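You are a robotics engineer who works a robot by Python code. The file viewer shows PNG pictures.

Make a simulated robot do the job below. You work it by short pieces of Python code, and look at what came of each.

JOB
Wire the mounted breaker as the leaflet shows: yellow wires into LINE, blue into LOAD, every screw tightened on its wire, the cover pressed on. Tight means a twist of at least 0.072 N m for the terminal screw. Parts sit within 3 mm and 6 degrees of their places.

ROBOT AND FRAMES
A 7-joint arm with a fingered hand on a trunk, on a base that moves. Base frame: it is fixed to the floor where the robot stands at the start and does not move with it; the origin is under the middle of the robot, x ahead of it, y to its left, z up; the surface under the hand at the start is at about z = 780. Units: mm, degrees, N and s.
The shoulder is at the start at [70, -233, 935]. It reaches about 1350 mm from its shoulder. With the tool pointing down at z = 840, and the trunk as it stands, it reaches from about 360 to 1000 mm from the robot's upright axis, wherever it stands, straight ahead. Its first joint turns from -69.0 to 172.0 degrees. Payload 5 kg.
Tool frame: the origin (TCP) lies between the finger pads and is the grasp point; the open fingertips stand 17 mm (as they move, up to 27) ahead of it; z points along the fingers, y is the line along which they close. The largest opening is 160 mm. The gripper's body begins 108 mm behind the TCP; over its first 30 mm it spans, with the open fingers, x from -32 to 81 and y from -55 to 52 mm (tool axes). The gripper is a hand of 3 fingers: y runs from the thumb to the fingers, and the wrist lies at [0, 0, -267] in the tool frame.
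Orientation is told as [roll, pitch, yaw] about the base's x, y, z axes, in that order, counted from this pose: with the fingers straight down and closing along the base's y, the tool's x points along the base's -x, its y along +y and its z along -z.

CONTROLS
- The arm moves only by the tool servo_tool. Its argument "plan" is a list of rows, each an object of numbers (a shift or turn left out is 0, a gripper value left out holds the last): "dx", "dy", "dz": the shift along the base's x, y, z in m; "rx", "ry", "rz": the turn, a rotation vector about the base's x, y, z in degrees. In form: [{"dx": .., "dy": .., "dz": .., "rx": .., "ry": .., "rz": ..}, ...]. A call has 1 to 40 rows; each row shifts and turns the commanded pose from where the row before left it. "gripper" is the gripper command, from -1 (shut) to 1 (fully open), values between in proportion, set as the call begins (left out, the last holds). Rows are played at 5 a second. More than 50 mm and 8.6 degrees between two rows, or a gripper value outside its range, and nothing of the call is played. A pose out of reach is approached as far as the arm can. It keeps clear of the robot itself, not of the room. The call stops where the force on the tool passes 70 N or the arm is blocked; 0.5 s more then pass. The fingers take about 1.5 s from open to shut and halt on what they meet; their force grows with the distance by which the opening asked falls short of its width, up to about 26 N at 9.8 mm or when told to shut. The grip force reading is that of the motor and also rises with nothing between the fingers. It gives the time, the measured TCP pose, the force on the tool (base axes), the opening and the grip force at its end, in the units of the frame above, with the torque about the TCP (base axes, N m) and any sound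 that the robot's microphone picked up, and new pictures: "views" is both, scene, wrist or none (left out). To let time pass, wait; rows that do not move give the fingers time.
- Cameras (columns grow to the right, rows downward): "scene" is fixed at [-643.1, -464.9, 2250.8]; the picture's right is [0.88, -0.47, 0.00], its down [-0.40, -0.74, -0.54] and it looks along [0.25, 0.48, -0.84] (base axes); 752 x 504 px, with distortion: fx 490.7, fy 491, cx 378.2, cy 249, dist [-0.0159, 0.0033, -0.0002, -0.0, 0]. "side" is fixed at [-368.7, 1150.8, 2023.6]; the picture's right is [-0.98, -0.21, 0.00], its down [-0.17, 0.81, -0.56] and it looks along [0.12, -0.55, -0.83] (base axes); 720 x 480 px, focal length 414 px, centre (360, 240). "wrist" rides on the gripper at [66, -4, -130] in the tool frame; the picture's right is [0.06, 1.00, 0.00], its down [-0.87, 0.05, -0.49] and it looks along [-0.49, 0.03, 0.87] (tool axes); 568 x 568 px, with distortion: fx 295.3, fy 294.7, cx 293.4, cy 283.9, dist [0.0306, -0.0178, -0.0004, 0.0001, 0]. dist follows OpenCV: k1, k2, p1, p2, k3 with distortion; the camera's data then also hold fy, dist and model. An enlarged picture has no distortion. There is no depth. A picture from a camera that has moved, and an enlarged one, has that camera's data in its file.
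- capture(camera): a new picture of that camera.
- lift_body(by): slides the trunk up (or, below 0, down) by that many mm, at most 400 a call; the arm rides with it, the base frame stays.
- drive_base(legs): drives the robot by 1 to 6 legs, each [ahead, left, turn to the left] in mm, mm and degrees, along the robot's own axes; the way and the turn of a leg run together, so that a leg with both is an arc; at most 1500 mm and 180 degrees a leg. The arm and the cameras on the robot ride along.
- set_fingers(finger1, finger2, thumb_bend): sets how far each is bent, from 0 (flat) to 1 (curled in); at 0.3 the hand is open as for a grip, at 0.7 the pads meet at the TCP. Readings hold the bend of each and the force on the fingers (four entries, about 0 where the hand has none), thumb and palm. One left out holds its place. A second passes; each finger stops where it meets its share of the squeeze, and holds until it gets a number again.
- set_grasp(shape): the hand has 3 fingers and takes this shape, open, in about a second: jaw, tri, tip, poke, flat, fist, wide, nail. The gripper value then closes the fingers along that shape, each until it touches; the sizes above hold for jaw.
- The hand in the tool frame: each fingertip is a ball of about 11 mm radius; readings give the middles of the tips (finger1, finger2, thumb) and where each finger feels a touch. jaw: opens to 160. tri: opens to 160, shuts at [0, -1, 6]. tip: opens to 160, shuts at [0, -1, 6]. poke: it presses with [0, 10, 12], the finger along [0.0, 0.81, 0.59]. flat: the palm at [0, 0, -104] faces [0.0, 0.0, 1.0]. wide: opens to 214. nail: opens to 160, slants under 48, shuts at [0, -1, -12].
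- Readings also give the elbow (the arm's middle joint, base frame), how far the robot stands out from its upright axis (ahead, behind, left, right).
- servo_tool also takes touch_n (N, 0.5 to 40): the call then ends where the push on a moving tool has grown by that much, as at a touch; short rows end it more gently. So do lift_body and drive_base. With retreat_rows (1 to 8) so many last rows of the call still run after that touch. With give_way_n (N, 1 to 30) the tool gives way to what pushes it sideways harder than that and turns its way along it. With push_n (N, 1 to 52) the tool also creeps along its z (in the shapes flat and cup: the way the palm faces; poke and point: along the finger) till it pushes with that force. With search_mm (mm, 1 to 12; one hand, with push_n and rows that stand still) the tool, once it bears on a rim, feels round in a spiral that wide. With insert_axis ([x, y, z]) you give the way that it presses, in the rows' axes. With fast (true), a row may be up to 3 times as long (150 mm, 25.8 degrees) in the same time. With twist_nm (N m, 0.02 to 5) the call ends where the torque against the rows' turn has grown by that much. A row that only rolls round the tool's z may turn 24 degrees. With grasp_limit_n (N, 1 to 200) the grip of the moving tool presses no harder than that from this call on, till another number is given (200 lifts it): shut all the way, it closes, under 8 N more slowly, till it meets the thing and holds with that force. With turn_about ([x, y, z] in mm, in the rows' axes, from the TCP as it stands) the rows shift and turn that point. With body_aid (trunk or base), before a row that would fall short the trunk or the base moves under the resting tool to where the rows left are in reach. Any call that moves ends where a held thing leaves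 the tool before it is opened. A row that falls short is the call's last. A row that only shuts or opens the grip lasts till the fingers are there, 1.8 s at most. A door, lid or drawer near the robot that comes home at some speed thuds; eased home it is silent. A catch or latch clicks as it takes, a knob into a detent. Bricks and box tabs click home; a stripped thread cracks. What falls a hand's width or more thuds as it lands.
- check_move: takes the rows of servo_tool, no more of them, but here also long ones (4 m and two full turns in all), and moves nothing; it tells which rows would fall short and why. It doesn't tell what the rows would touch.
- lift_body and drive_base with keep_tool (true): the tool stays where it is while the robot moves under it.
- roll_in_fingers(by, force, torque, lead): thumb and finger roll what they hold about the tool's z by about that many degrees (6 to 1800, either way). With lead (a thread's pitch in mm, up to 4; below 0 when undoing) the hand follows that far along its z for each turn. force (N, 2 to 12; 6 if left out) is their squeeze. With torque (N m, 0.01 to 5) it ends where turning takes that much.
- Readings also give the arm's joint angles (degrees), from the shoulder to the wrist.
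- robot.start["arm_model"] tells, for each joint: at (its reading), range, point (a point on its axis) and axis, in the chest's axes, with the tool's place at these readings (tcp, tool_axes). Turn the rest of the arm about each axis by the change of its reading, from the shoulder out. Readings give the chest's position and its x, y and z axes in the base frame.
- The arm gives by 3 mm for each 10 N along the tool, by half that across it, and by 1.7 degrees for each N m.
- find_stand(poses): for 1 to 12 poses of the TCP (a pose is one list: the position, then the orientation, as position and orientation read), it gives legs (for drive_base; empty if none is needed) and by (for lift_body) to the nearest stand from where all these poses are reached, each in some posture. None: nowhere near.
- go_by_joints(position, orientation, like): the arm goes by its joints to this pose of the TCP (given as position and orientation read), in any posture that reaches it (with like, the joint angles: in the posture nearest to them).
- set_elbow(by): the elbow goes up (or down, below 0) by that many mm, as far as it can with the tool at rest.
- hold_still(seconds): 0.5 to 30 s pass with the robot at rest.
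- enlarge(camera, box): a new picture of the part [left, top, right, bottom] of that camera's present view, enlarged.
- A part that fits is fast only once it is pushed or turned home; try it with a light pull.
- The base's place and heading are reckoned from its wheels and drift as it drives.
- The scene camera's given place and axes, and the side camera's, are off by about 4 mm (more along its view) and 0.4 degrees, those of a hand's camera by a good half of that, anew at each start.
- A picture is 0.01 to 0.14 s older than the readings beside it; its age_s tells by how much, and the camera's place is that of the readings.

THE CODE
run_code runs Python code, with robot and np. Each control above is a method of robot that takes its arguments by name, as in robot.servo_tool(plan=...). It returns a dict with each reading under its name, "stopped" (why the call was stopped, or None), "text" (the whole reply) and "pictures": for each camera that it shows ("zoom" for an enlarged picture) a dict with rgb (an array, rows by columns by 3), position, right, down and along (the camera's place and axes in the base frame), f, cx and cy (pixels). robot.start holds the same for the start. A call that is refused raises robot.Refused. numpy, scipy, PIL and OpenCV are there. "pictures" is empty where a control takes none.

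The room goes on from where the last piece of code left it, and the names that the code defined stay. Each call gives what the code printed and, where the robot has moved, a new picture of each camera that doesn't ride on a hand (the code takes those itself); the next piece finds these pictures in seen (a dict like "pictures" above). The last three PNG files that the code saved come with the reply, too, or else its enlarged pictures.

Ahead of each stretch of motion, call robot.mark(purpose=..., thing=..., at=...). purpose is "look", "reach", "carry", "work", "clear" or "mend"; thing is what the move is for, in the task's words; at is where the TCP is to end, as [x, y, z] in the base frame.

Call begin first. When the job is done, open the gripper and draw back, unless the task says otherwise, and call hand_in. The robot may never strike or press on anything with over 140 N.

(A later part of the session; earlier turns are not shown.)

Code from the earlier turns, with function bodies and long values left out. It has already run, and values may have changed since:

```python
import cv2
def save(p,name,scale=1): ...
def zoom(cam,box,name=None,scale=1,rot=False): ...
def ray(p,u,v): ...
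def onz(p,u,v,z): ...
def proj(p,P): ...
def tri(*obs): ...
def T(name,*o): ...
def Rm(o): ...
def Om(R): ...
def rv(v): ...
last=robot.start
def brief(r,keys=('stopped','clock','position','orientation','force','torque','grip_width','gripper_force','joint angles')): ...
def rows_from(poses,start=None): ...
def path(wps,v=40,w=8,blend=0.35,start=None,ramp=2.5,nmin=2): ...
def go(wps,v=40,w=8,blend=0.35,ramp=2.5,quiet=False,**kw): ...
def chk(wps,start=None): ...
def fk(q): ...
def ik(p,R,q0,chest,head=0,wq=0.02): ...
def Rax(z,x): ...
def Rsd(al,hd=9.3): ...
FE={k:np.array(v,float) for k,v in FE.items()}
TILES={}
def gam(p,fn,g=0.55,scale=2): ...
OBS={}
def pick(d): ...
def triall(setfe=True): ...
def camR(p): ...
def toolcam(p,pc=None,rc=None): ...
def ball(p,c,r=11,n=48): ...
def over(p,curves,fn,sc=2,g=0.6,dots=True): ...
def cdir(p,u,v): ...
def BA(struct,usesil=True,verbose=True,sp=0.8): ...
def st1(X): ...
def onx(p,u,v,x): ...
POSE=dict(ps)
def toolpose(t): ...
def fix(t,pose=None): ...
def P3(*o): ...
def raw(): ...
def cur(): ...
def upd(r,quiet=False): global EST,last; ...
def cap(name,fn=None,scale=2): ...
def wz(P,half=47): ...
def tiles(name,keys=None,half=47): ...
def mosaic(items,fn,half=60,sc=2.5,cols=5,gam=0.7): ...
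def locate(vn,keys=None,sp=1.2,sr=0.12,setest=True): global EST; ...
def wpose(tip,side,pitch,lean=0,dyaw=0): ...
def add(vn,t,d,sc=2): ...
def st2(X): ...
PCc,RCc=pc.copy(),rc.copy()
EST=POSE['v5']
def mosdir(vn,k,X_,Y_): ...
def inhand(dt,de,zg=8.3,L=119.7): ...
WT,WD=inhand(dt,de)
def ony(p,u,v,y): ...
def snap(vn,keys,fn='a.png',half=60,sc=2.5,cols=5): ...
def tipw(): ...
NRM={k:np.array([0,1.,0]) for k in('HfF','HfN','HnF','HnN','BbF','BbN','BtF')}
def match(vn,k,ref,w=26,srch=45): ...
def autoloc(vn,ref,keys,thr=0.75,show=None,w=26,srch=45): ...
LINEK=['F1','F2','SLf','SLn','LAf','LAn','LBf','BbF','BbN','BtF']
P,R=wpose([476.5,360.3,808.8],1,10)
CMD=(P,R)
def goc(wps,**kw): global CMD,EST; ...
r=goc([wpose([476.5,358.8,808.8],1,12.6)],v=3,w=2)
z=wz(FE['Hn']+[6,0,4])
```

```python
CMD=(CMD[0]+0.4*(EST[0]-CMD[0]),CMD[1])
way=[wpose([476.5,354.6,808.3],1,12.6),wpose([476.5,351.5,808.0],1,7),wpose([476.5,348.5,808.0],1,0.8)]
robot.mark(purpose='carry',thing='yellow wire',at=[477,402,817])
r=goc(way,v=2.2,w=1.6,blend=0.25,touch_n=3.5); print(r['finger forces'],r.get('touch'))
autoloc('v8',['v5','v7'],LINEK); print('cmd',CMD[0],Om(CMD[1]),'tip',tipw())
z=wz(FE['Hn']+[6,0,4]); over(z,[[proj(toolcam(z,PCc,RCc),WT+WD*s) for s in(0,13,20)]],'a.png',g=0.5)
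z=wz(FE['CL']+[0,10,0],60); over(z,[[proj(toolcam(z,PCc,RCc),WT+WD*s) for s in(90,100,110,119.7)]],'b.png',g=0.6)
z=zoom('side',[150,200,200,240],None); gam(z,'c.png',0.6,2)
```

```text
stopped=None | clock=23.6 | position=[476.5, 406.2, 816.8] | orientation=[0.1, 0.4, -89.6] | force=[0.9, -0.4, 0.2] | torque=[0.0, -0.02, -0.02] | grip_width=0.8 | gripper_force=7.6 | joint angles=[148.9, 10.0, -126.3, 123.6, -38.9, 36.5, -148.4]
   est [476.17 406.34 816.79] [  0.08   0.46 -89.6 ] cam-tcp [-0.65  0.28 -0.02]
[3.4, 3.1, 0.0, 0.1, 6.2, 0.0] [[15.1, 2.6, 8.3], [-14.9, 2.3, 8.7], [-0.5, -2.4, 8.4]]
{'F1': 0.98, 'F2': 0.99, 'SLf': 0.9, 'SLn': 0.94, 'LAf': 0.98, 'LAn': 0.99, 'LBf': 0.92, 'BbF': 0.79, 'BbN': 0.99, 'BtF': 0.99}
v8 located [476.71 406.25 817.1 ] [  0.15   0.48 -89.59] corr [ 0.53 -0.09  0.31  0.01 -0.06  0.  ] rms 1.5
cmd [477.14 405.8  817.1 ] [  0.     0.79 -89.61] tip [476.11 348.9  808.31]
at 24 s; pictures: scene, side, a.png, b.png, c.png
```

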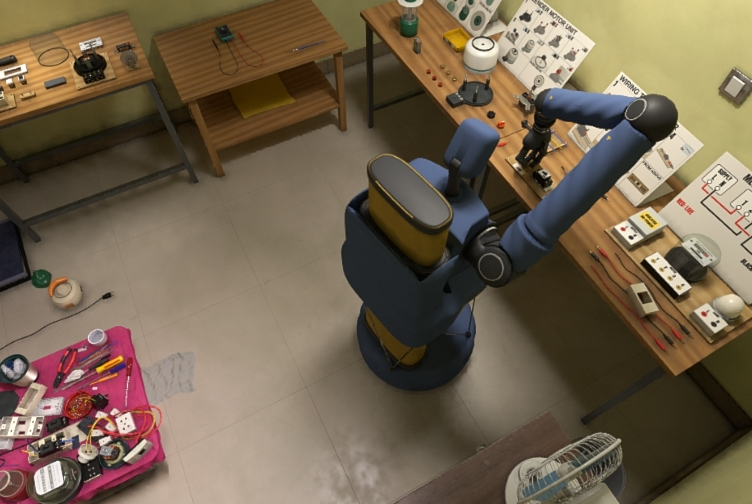

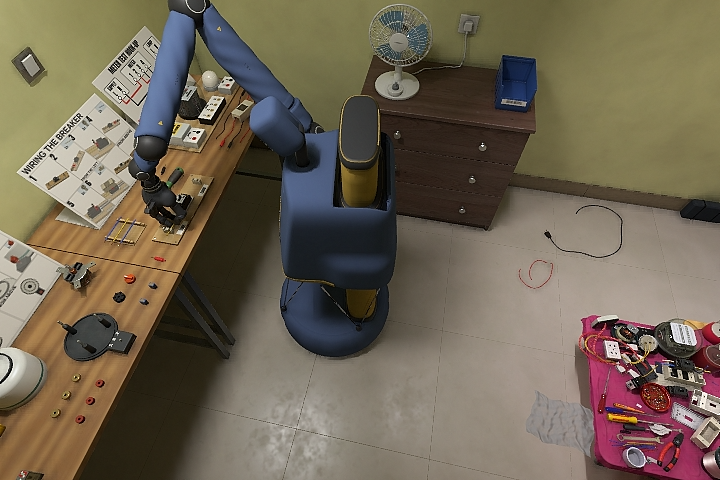

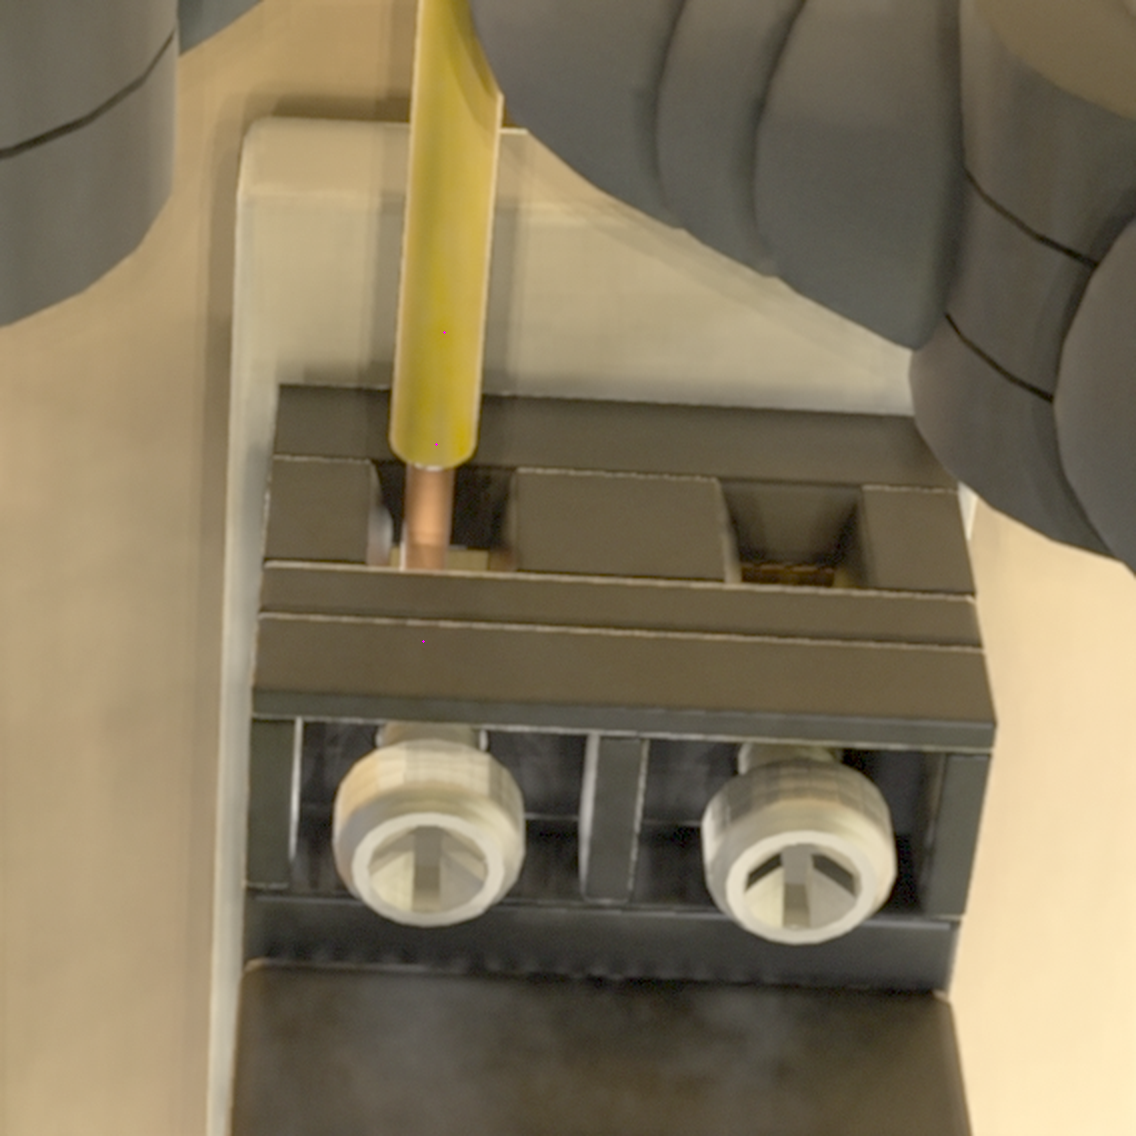

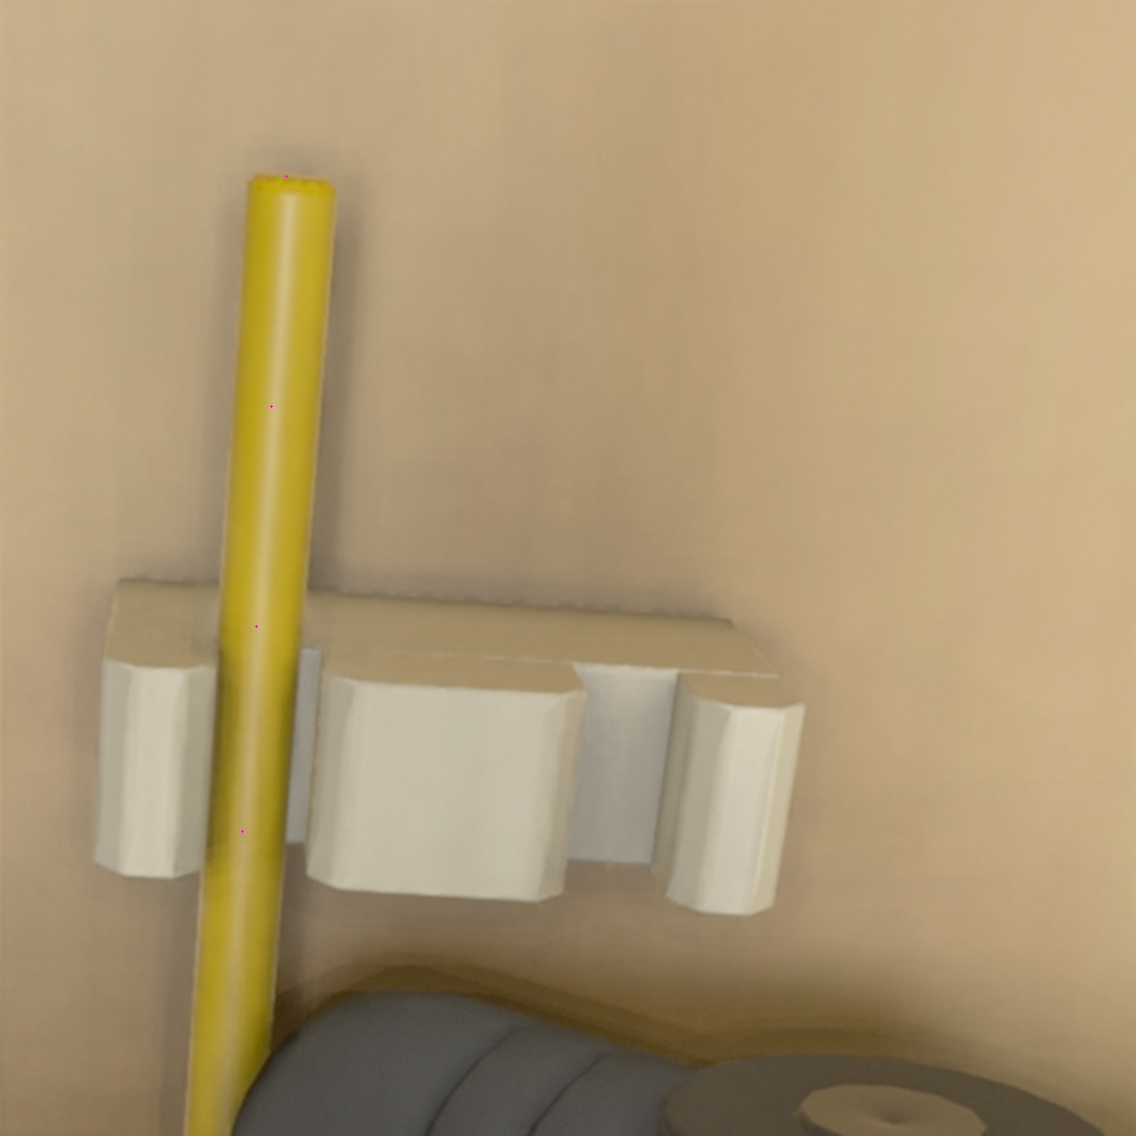

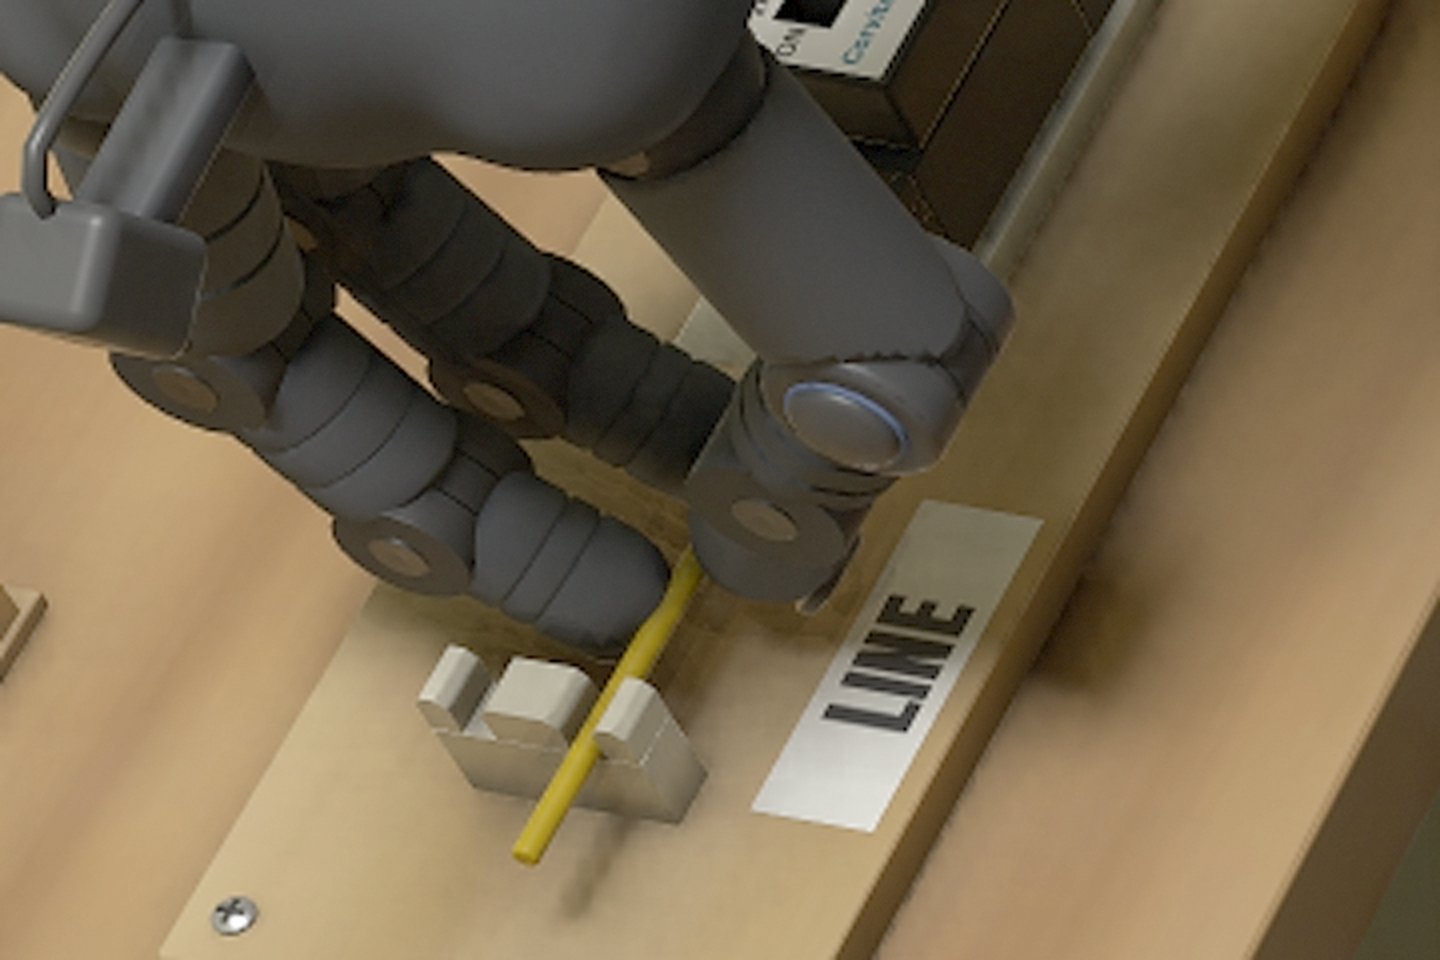

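```python
robot.mark(purpose='work',thing='yellow wire',at=[477,401,817])
r=goc([wpose([477.0,346.5,807.9],1,0.6),wpose([477.0,340,807.9],1,0.6)],v=0.7,w=1,ramp=1,touch_n=2.5); print(r['finger forces'],r.get('touch'))
LINEK=['F1','F2','SLf','SLn','LAf','LAn','LBf','BbN','BtF']
autoloc('v9',['v5','v7'],LINEK); print('cmd',CMD[0],Om(CMD[1]),'tip',tipw())
z=wz(FE['Hn']+[6,0,4]); over(z,[[proj(toolcam(z,PCc,RCc),WT+WD*s) for s in(0,13,20)]],'a.png',g=0.5)
z=wz(FE['CL']+[0,10,0],60); over(z,[[proj(toolcam(z,PCc,RCc),WT+WD*s) for s in(90,100,110,119.7)]],'b.png',g=0.6); Z9=z
```

```text
stopped=stopped in row 10: the force on the tool changed by as much as was asked; the commanded pose now lies on the row's line, as far along as the tool got | clock=26.0 | position=[477.5, 402.1, 816.7] | orientation=[0.1, 0.5, -89.6] | force=[0.0, 1.4, -1.1] | torque=[0.03, -0.02, -0.01] | grip_width=0.7 | gripper_force=7.6 | joint angles=[149.0, 10.5, -126.4, 123.8, -39.0, 36.3, -148.7]
   est [477.7  402.06 817.13] [  0.06   0.57 -89.6 ] cam-tcp [ 0.39 -0.08  0.86]
[3.0, 3.4, 0.0, 0.1, 6.2, 0.1] [[15.5, 2.0, 8.2], [-15.4, 1.9, 8.2], [0.6, -2.1, 7.8]]
{'F1': 0.99, 'F2': 0.99, 'SLf': 0.92, 'SLn': 0.95, 'LAf': 0.99, 'LAn': 0.99, 'LBf': 0.94, 'BbN': 0.99, 'BtF': 0.99}
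v9 located [477.96 401.8  817.31] [  0.09   0.55 -89.63] corr [ 0.26 -0.26  0.19 -0.02 -0.03 -0.03] rms 0.09
cmd [477.64 397.33 816.8 ] [  0.     0.59 -89.61] tip [477.31 344.47 808.45]
at 26 s; pictures: scene, side, a.png, b.png
```

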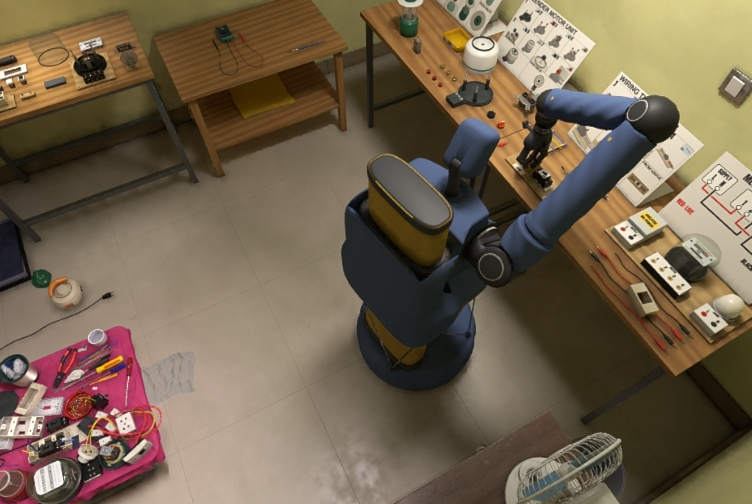

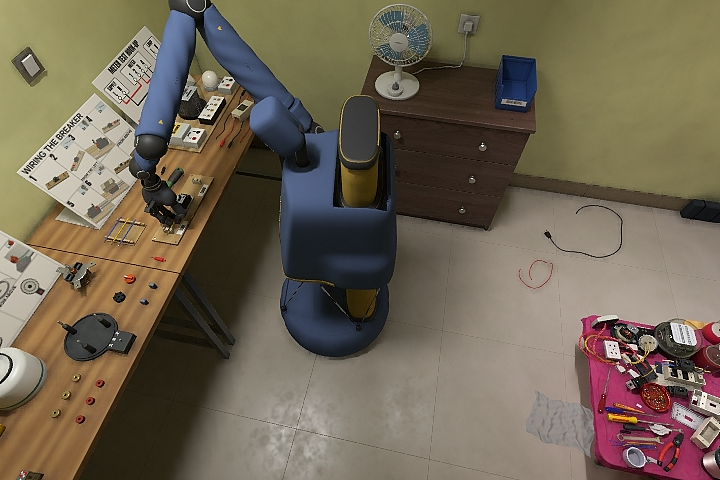

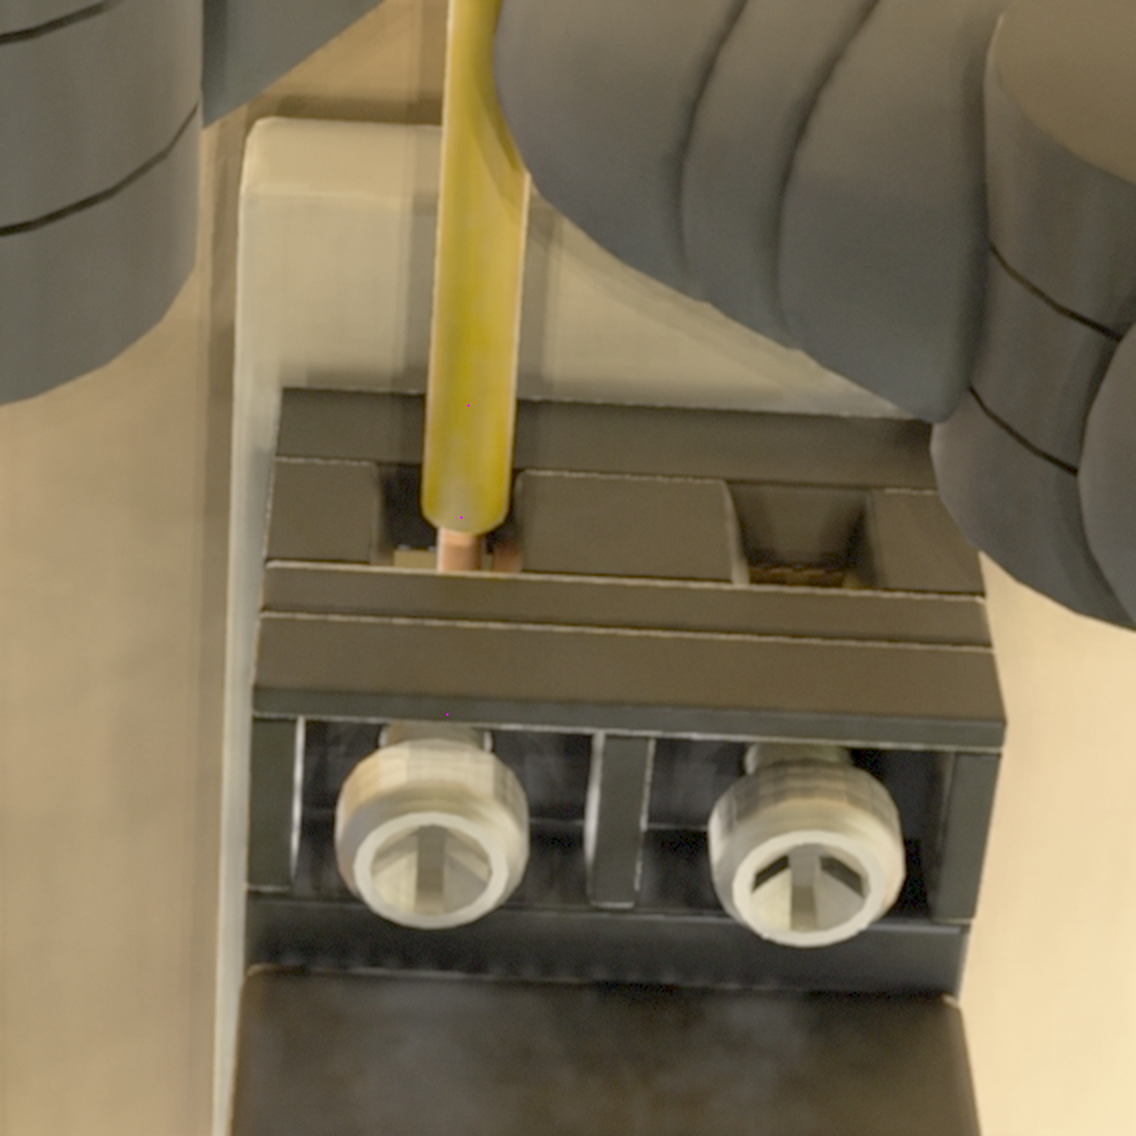

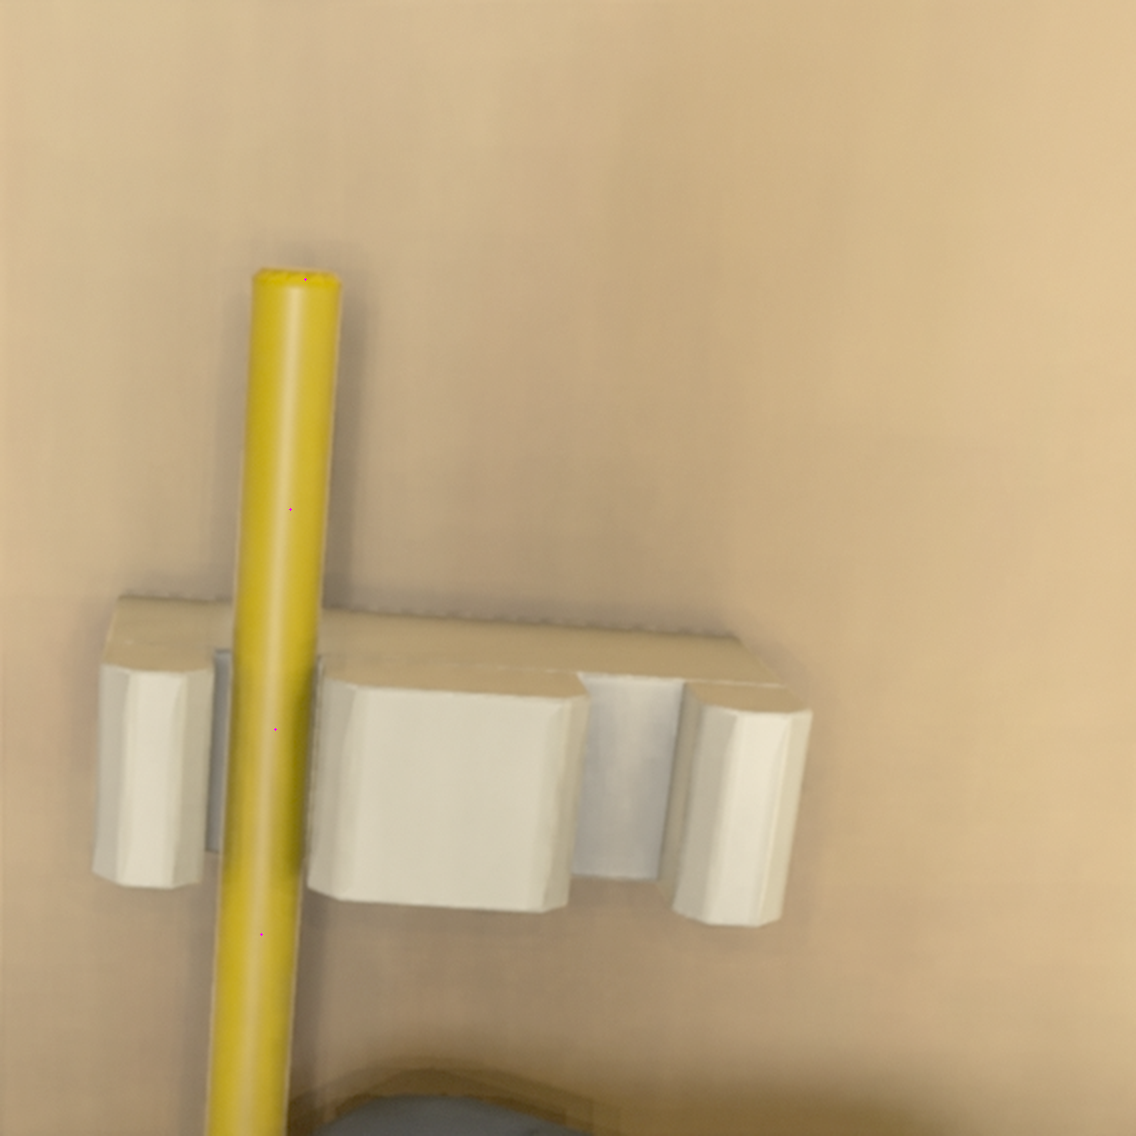

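```python
P0,Rr=EST
robot.mark(purpose='clear',thing='yellow wire',at=[478,402,845])
r=upd(robot.servo_tool(plan=[{},dict(dz=0.002),dict(dz=0.005),dict(dz=0.009),dict(dz=0.010)],gripper=-0.9)); print(r['fingertips'],r['finger forces'])
autoloc('v10',['v5','v7'],LINEK)
z=wz(FE['Hn']+[6,0,4]); gam(z,'a.png',0.5)
z=wz(FE['CL']+[0,10,0],60); gam(z,'b.png',0.6); Z10=z
```

```text
stopped=None | clock=28.6 | position=[476.7, 401.4, 842.0] | orientation=[0.1, 0.5, -89.6] | force=[0.7, -0.6, 0.1] | torque=[0.03, 0.01, -0.01] | grip_width=6.6 | gripper_force=0.0 | joint angles=[150.7, 11.2, -125.6, 122.9, -39.9, 39.2, -149.4]
   est [476.93 402.03 843.15] [  0.15   0.63 -89.63] cam-tcp [0.45 1.26 2.29]
[[14.6, 13.8, 6.0], [-15.5, 13.7, 5.9], [0.2, -16.3, 5.0]] [0.1, 0.1, 0.1, 0.1, 0.1, 0.1]
{'F1': 0.99, 'F2': 0.99, 'SLf': 0.96, 'SLn': 0.97, 'LAf': 0.98, 'LAn': 0.99, 'LBf': 0.95, 'BbN': 0.99, 'BtF': 0.93}
v10 located [477.26 401.74 842.96] [  0.16   0.56 -89.6 ] corr [ 0.33 -0.29 -0.19 -0.07 -0.01  0.02] rms 0.99
at 29 s; pictures: scene, side, a.png, b.png
```

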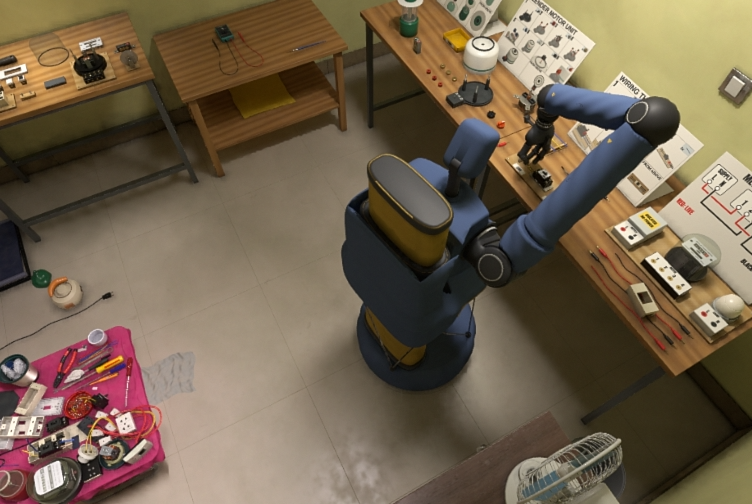

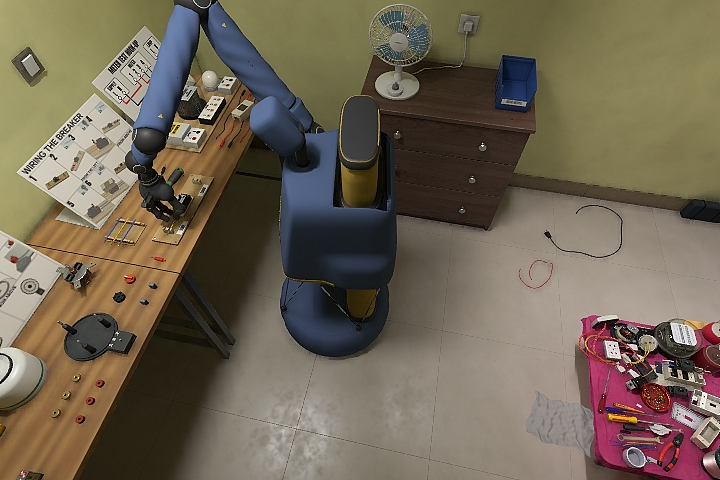

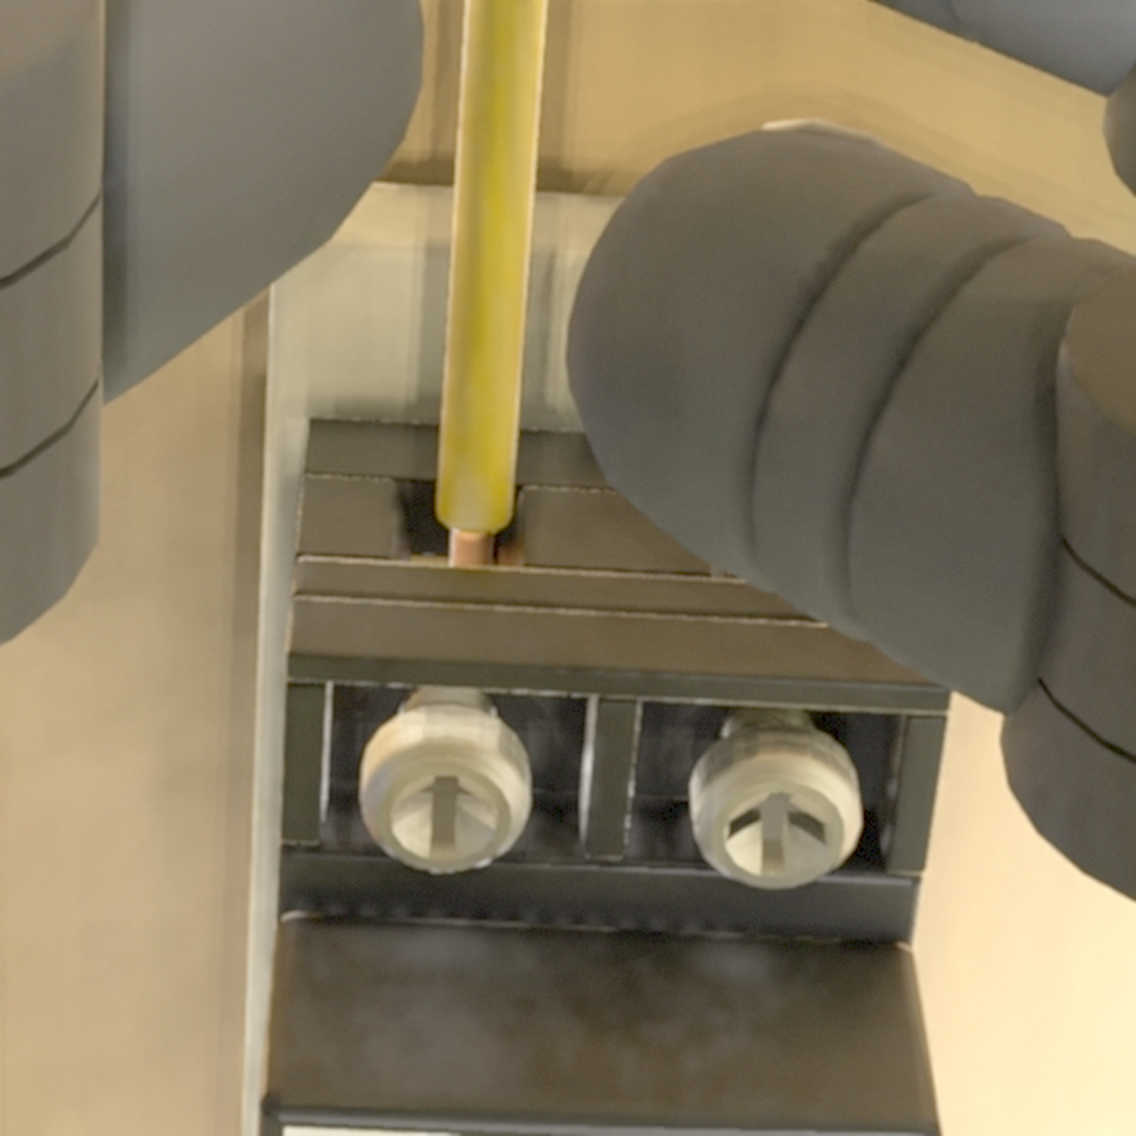

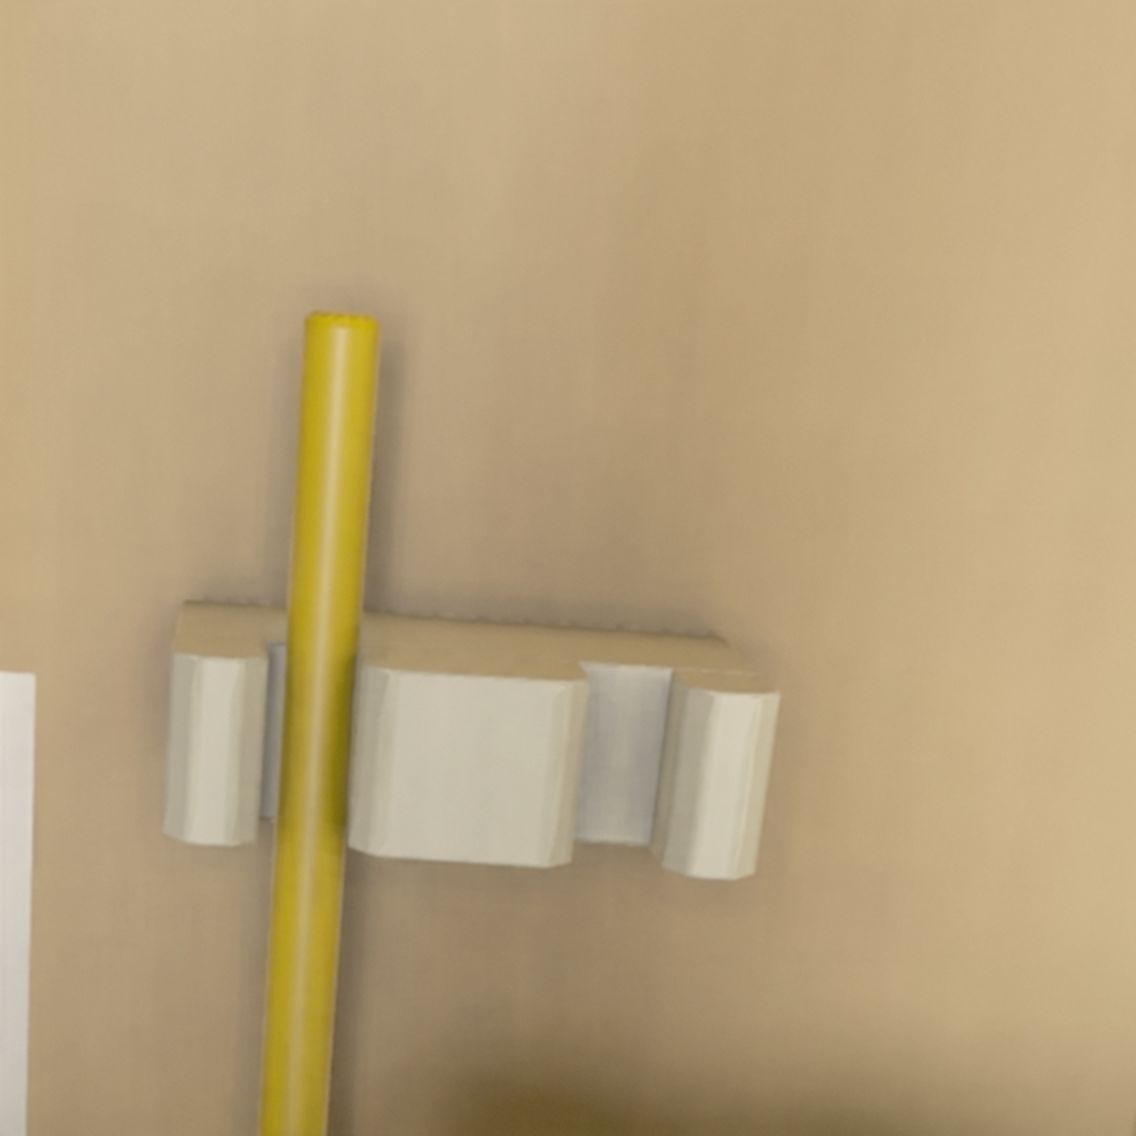

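```python
print('tail y1',onz(fix(Z10,EST),342/2,313/2,808.4))
WT=np.array([-57.,-1.2,9.2]);WD=np.array([1.,0,0])
Pg,Rg=wpose(FE['y2t'],-1,0,-6,dyaw=-0.05); print(Pg,Om(Rg))
robot.mark(purpose='reach',thing='second yellow wire',at=[round(float(v)) for v in Pg])
CMD=EST
r=goc([([520,425,868],[0,0,225]),([620,470,865],[0,0,130]),(Pg-Rg[:,2]*22,Rg)],v=20,w=8.3)
autoloc('v11',['v3','v4'],['b1e','y2e','b2e','F1','F2'],show='b.png',w=36)
print('cmd',CMD[0],Om(CMD[1]),r['fingertips'])
z=wz([660,480,796.1],70); over(z,[ball(toolcam(z,PCc,RCc),c) for c in r['fingertips']],'a.png')
```

```text
tail y1 [476.36 464.57 808.4 ]
[659.74 480.54 805.39] [ 6.    0.   90.31]
stopped=None | clock=34.0 | position=[661.7, 480.4, 826.2] | orientation=[5.9, -0.5, 90.7] | force=[0.4, -0.1, 0.3] | torque=[-0.02, 0.0, -0.02] | grip_width=6.7 | gripper_force=0.1 | joint angles=[127.2, 8.0, -115.5, 89.7, -70.2, 42.6, -0.3]
   est [662.42 480.33 825.83] [ 6.07 -0.35 90.72] cam-tcp [ 1.45 -0.14 -0.74]
{'b1e': 0.27, 'y2e': 0.76, 'b2e': 0.67}
cmd [662.04 480.55 827.27] [ 6.    0.   90.31] [[14.6, 13.8, 6.0], [-15.5, 13.7, 5.9], [0.2, -16.3, 5.0]]
at 34 s; pictures: scene, side, b.png, a.png
```

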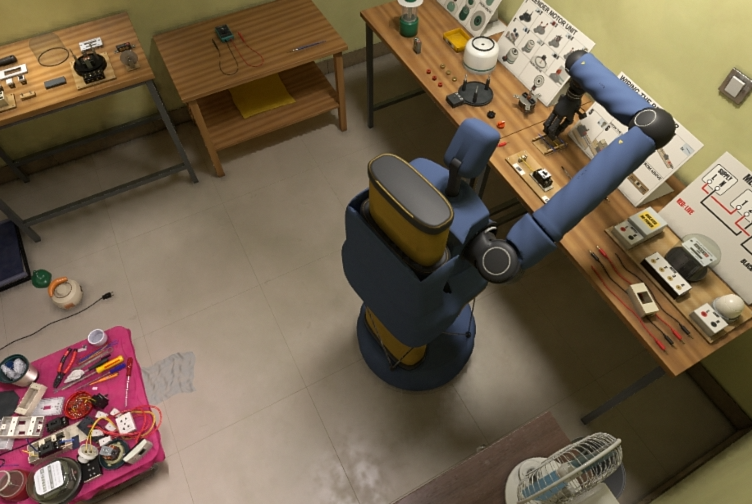

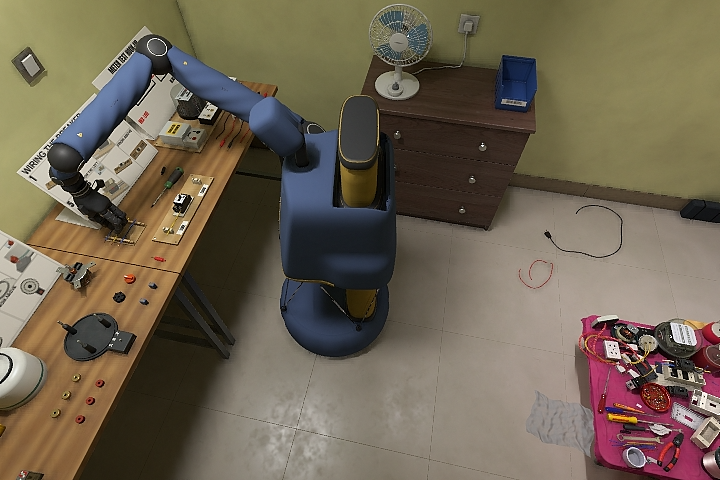

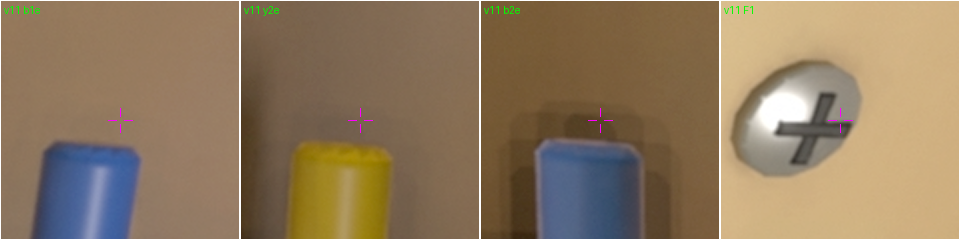

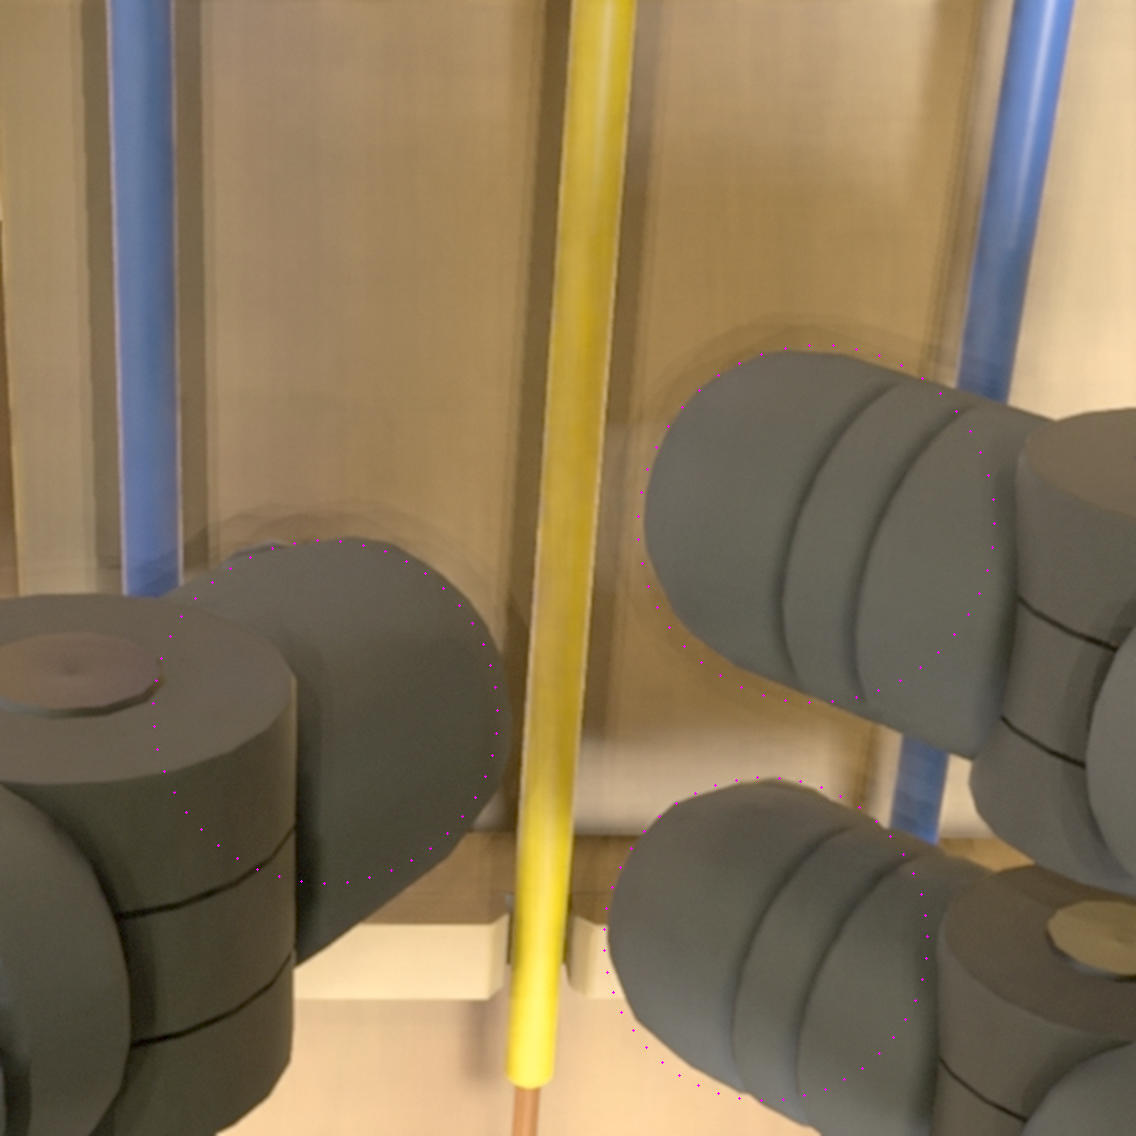

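```python
pick({('v11','b1e'):(92,143),('v11','y2e'):(343,144),('v11','b2e'):(588,142),('v11','F1'):(814,129)})
locate('v11')
WT=np.array([-57.,-0.9,9.2]); Pg,Rg=wpose(FE['y2t'],-1,0,-6,dyaw=-0.05)
print('cmd',CMD[0],'->',Pg)
CMD=EST
r=goc([(Pg-Rg[:,2]*12,Rg),(Pg,Rg)],v=5,touch_n=4); print(r['finger forces'],r.get('touch'))
snap('v12',['b1e','y2e','b2e','y2t','F1'],'b.png',half=60,sc=2)
z=wz([660,480,796.1],70); over(z,[ball(toolcam(z,PCc,RCc),c) for c in r['fingertips']],'a.png')
z=zoom('side',[95,205,155,250],None); gam(z,'c.png',0.6,2)
```

```text
v11 located [661.84 479.42 826.67] [ 6.06 -0.33 90.71] corr [-0.58 -0.91  0.84 -0.02 -0.01 -0.  ] rms 0.08
cmd [662.04 480.55 827.27] -> [660.04 480.54 805.36]
stopped=None | clock=35.8 | position=[661.1, 479.3, 806.8] | orientation=[6.0, 0.2, 90.2] | force=[-0.6, -0.1, 0.1] | torque=[0.0, 0.04, 0.0] | grip_width=6.7 | gripper_force=0.1 | joint angles=[125.9, 7.9, -115.5, 90.5, -69.9, 40.9, 1.0]
   est [660.75 479.77 806.71] [ 5.95  0.26 90.23] cam-tcp [-0.71  0.93 -0.19]
[0.1, 0.1, 0.0, 0.0, 0.2, 0.1] None
at 36 s; pictures: scene, side, b.png, a.png, c.png
```

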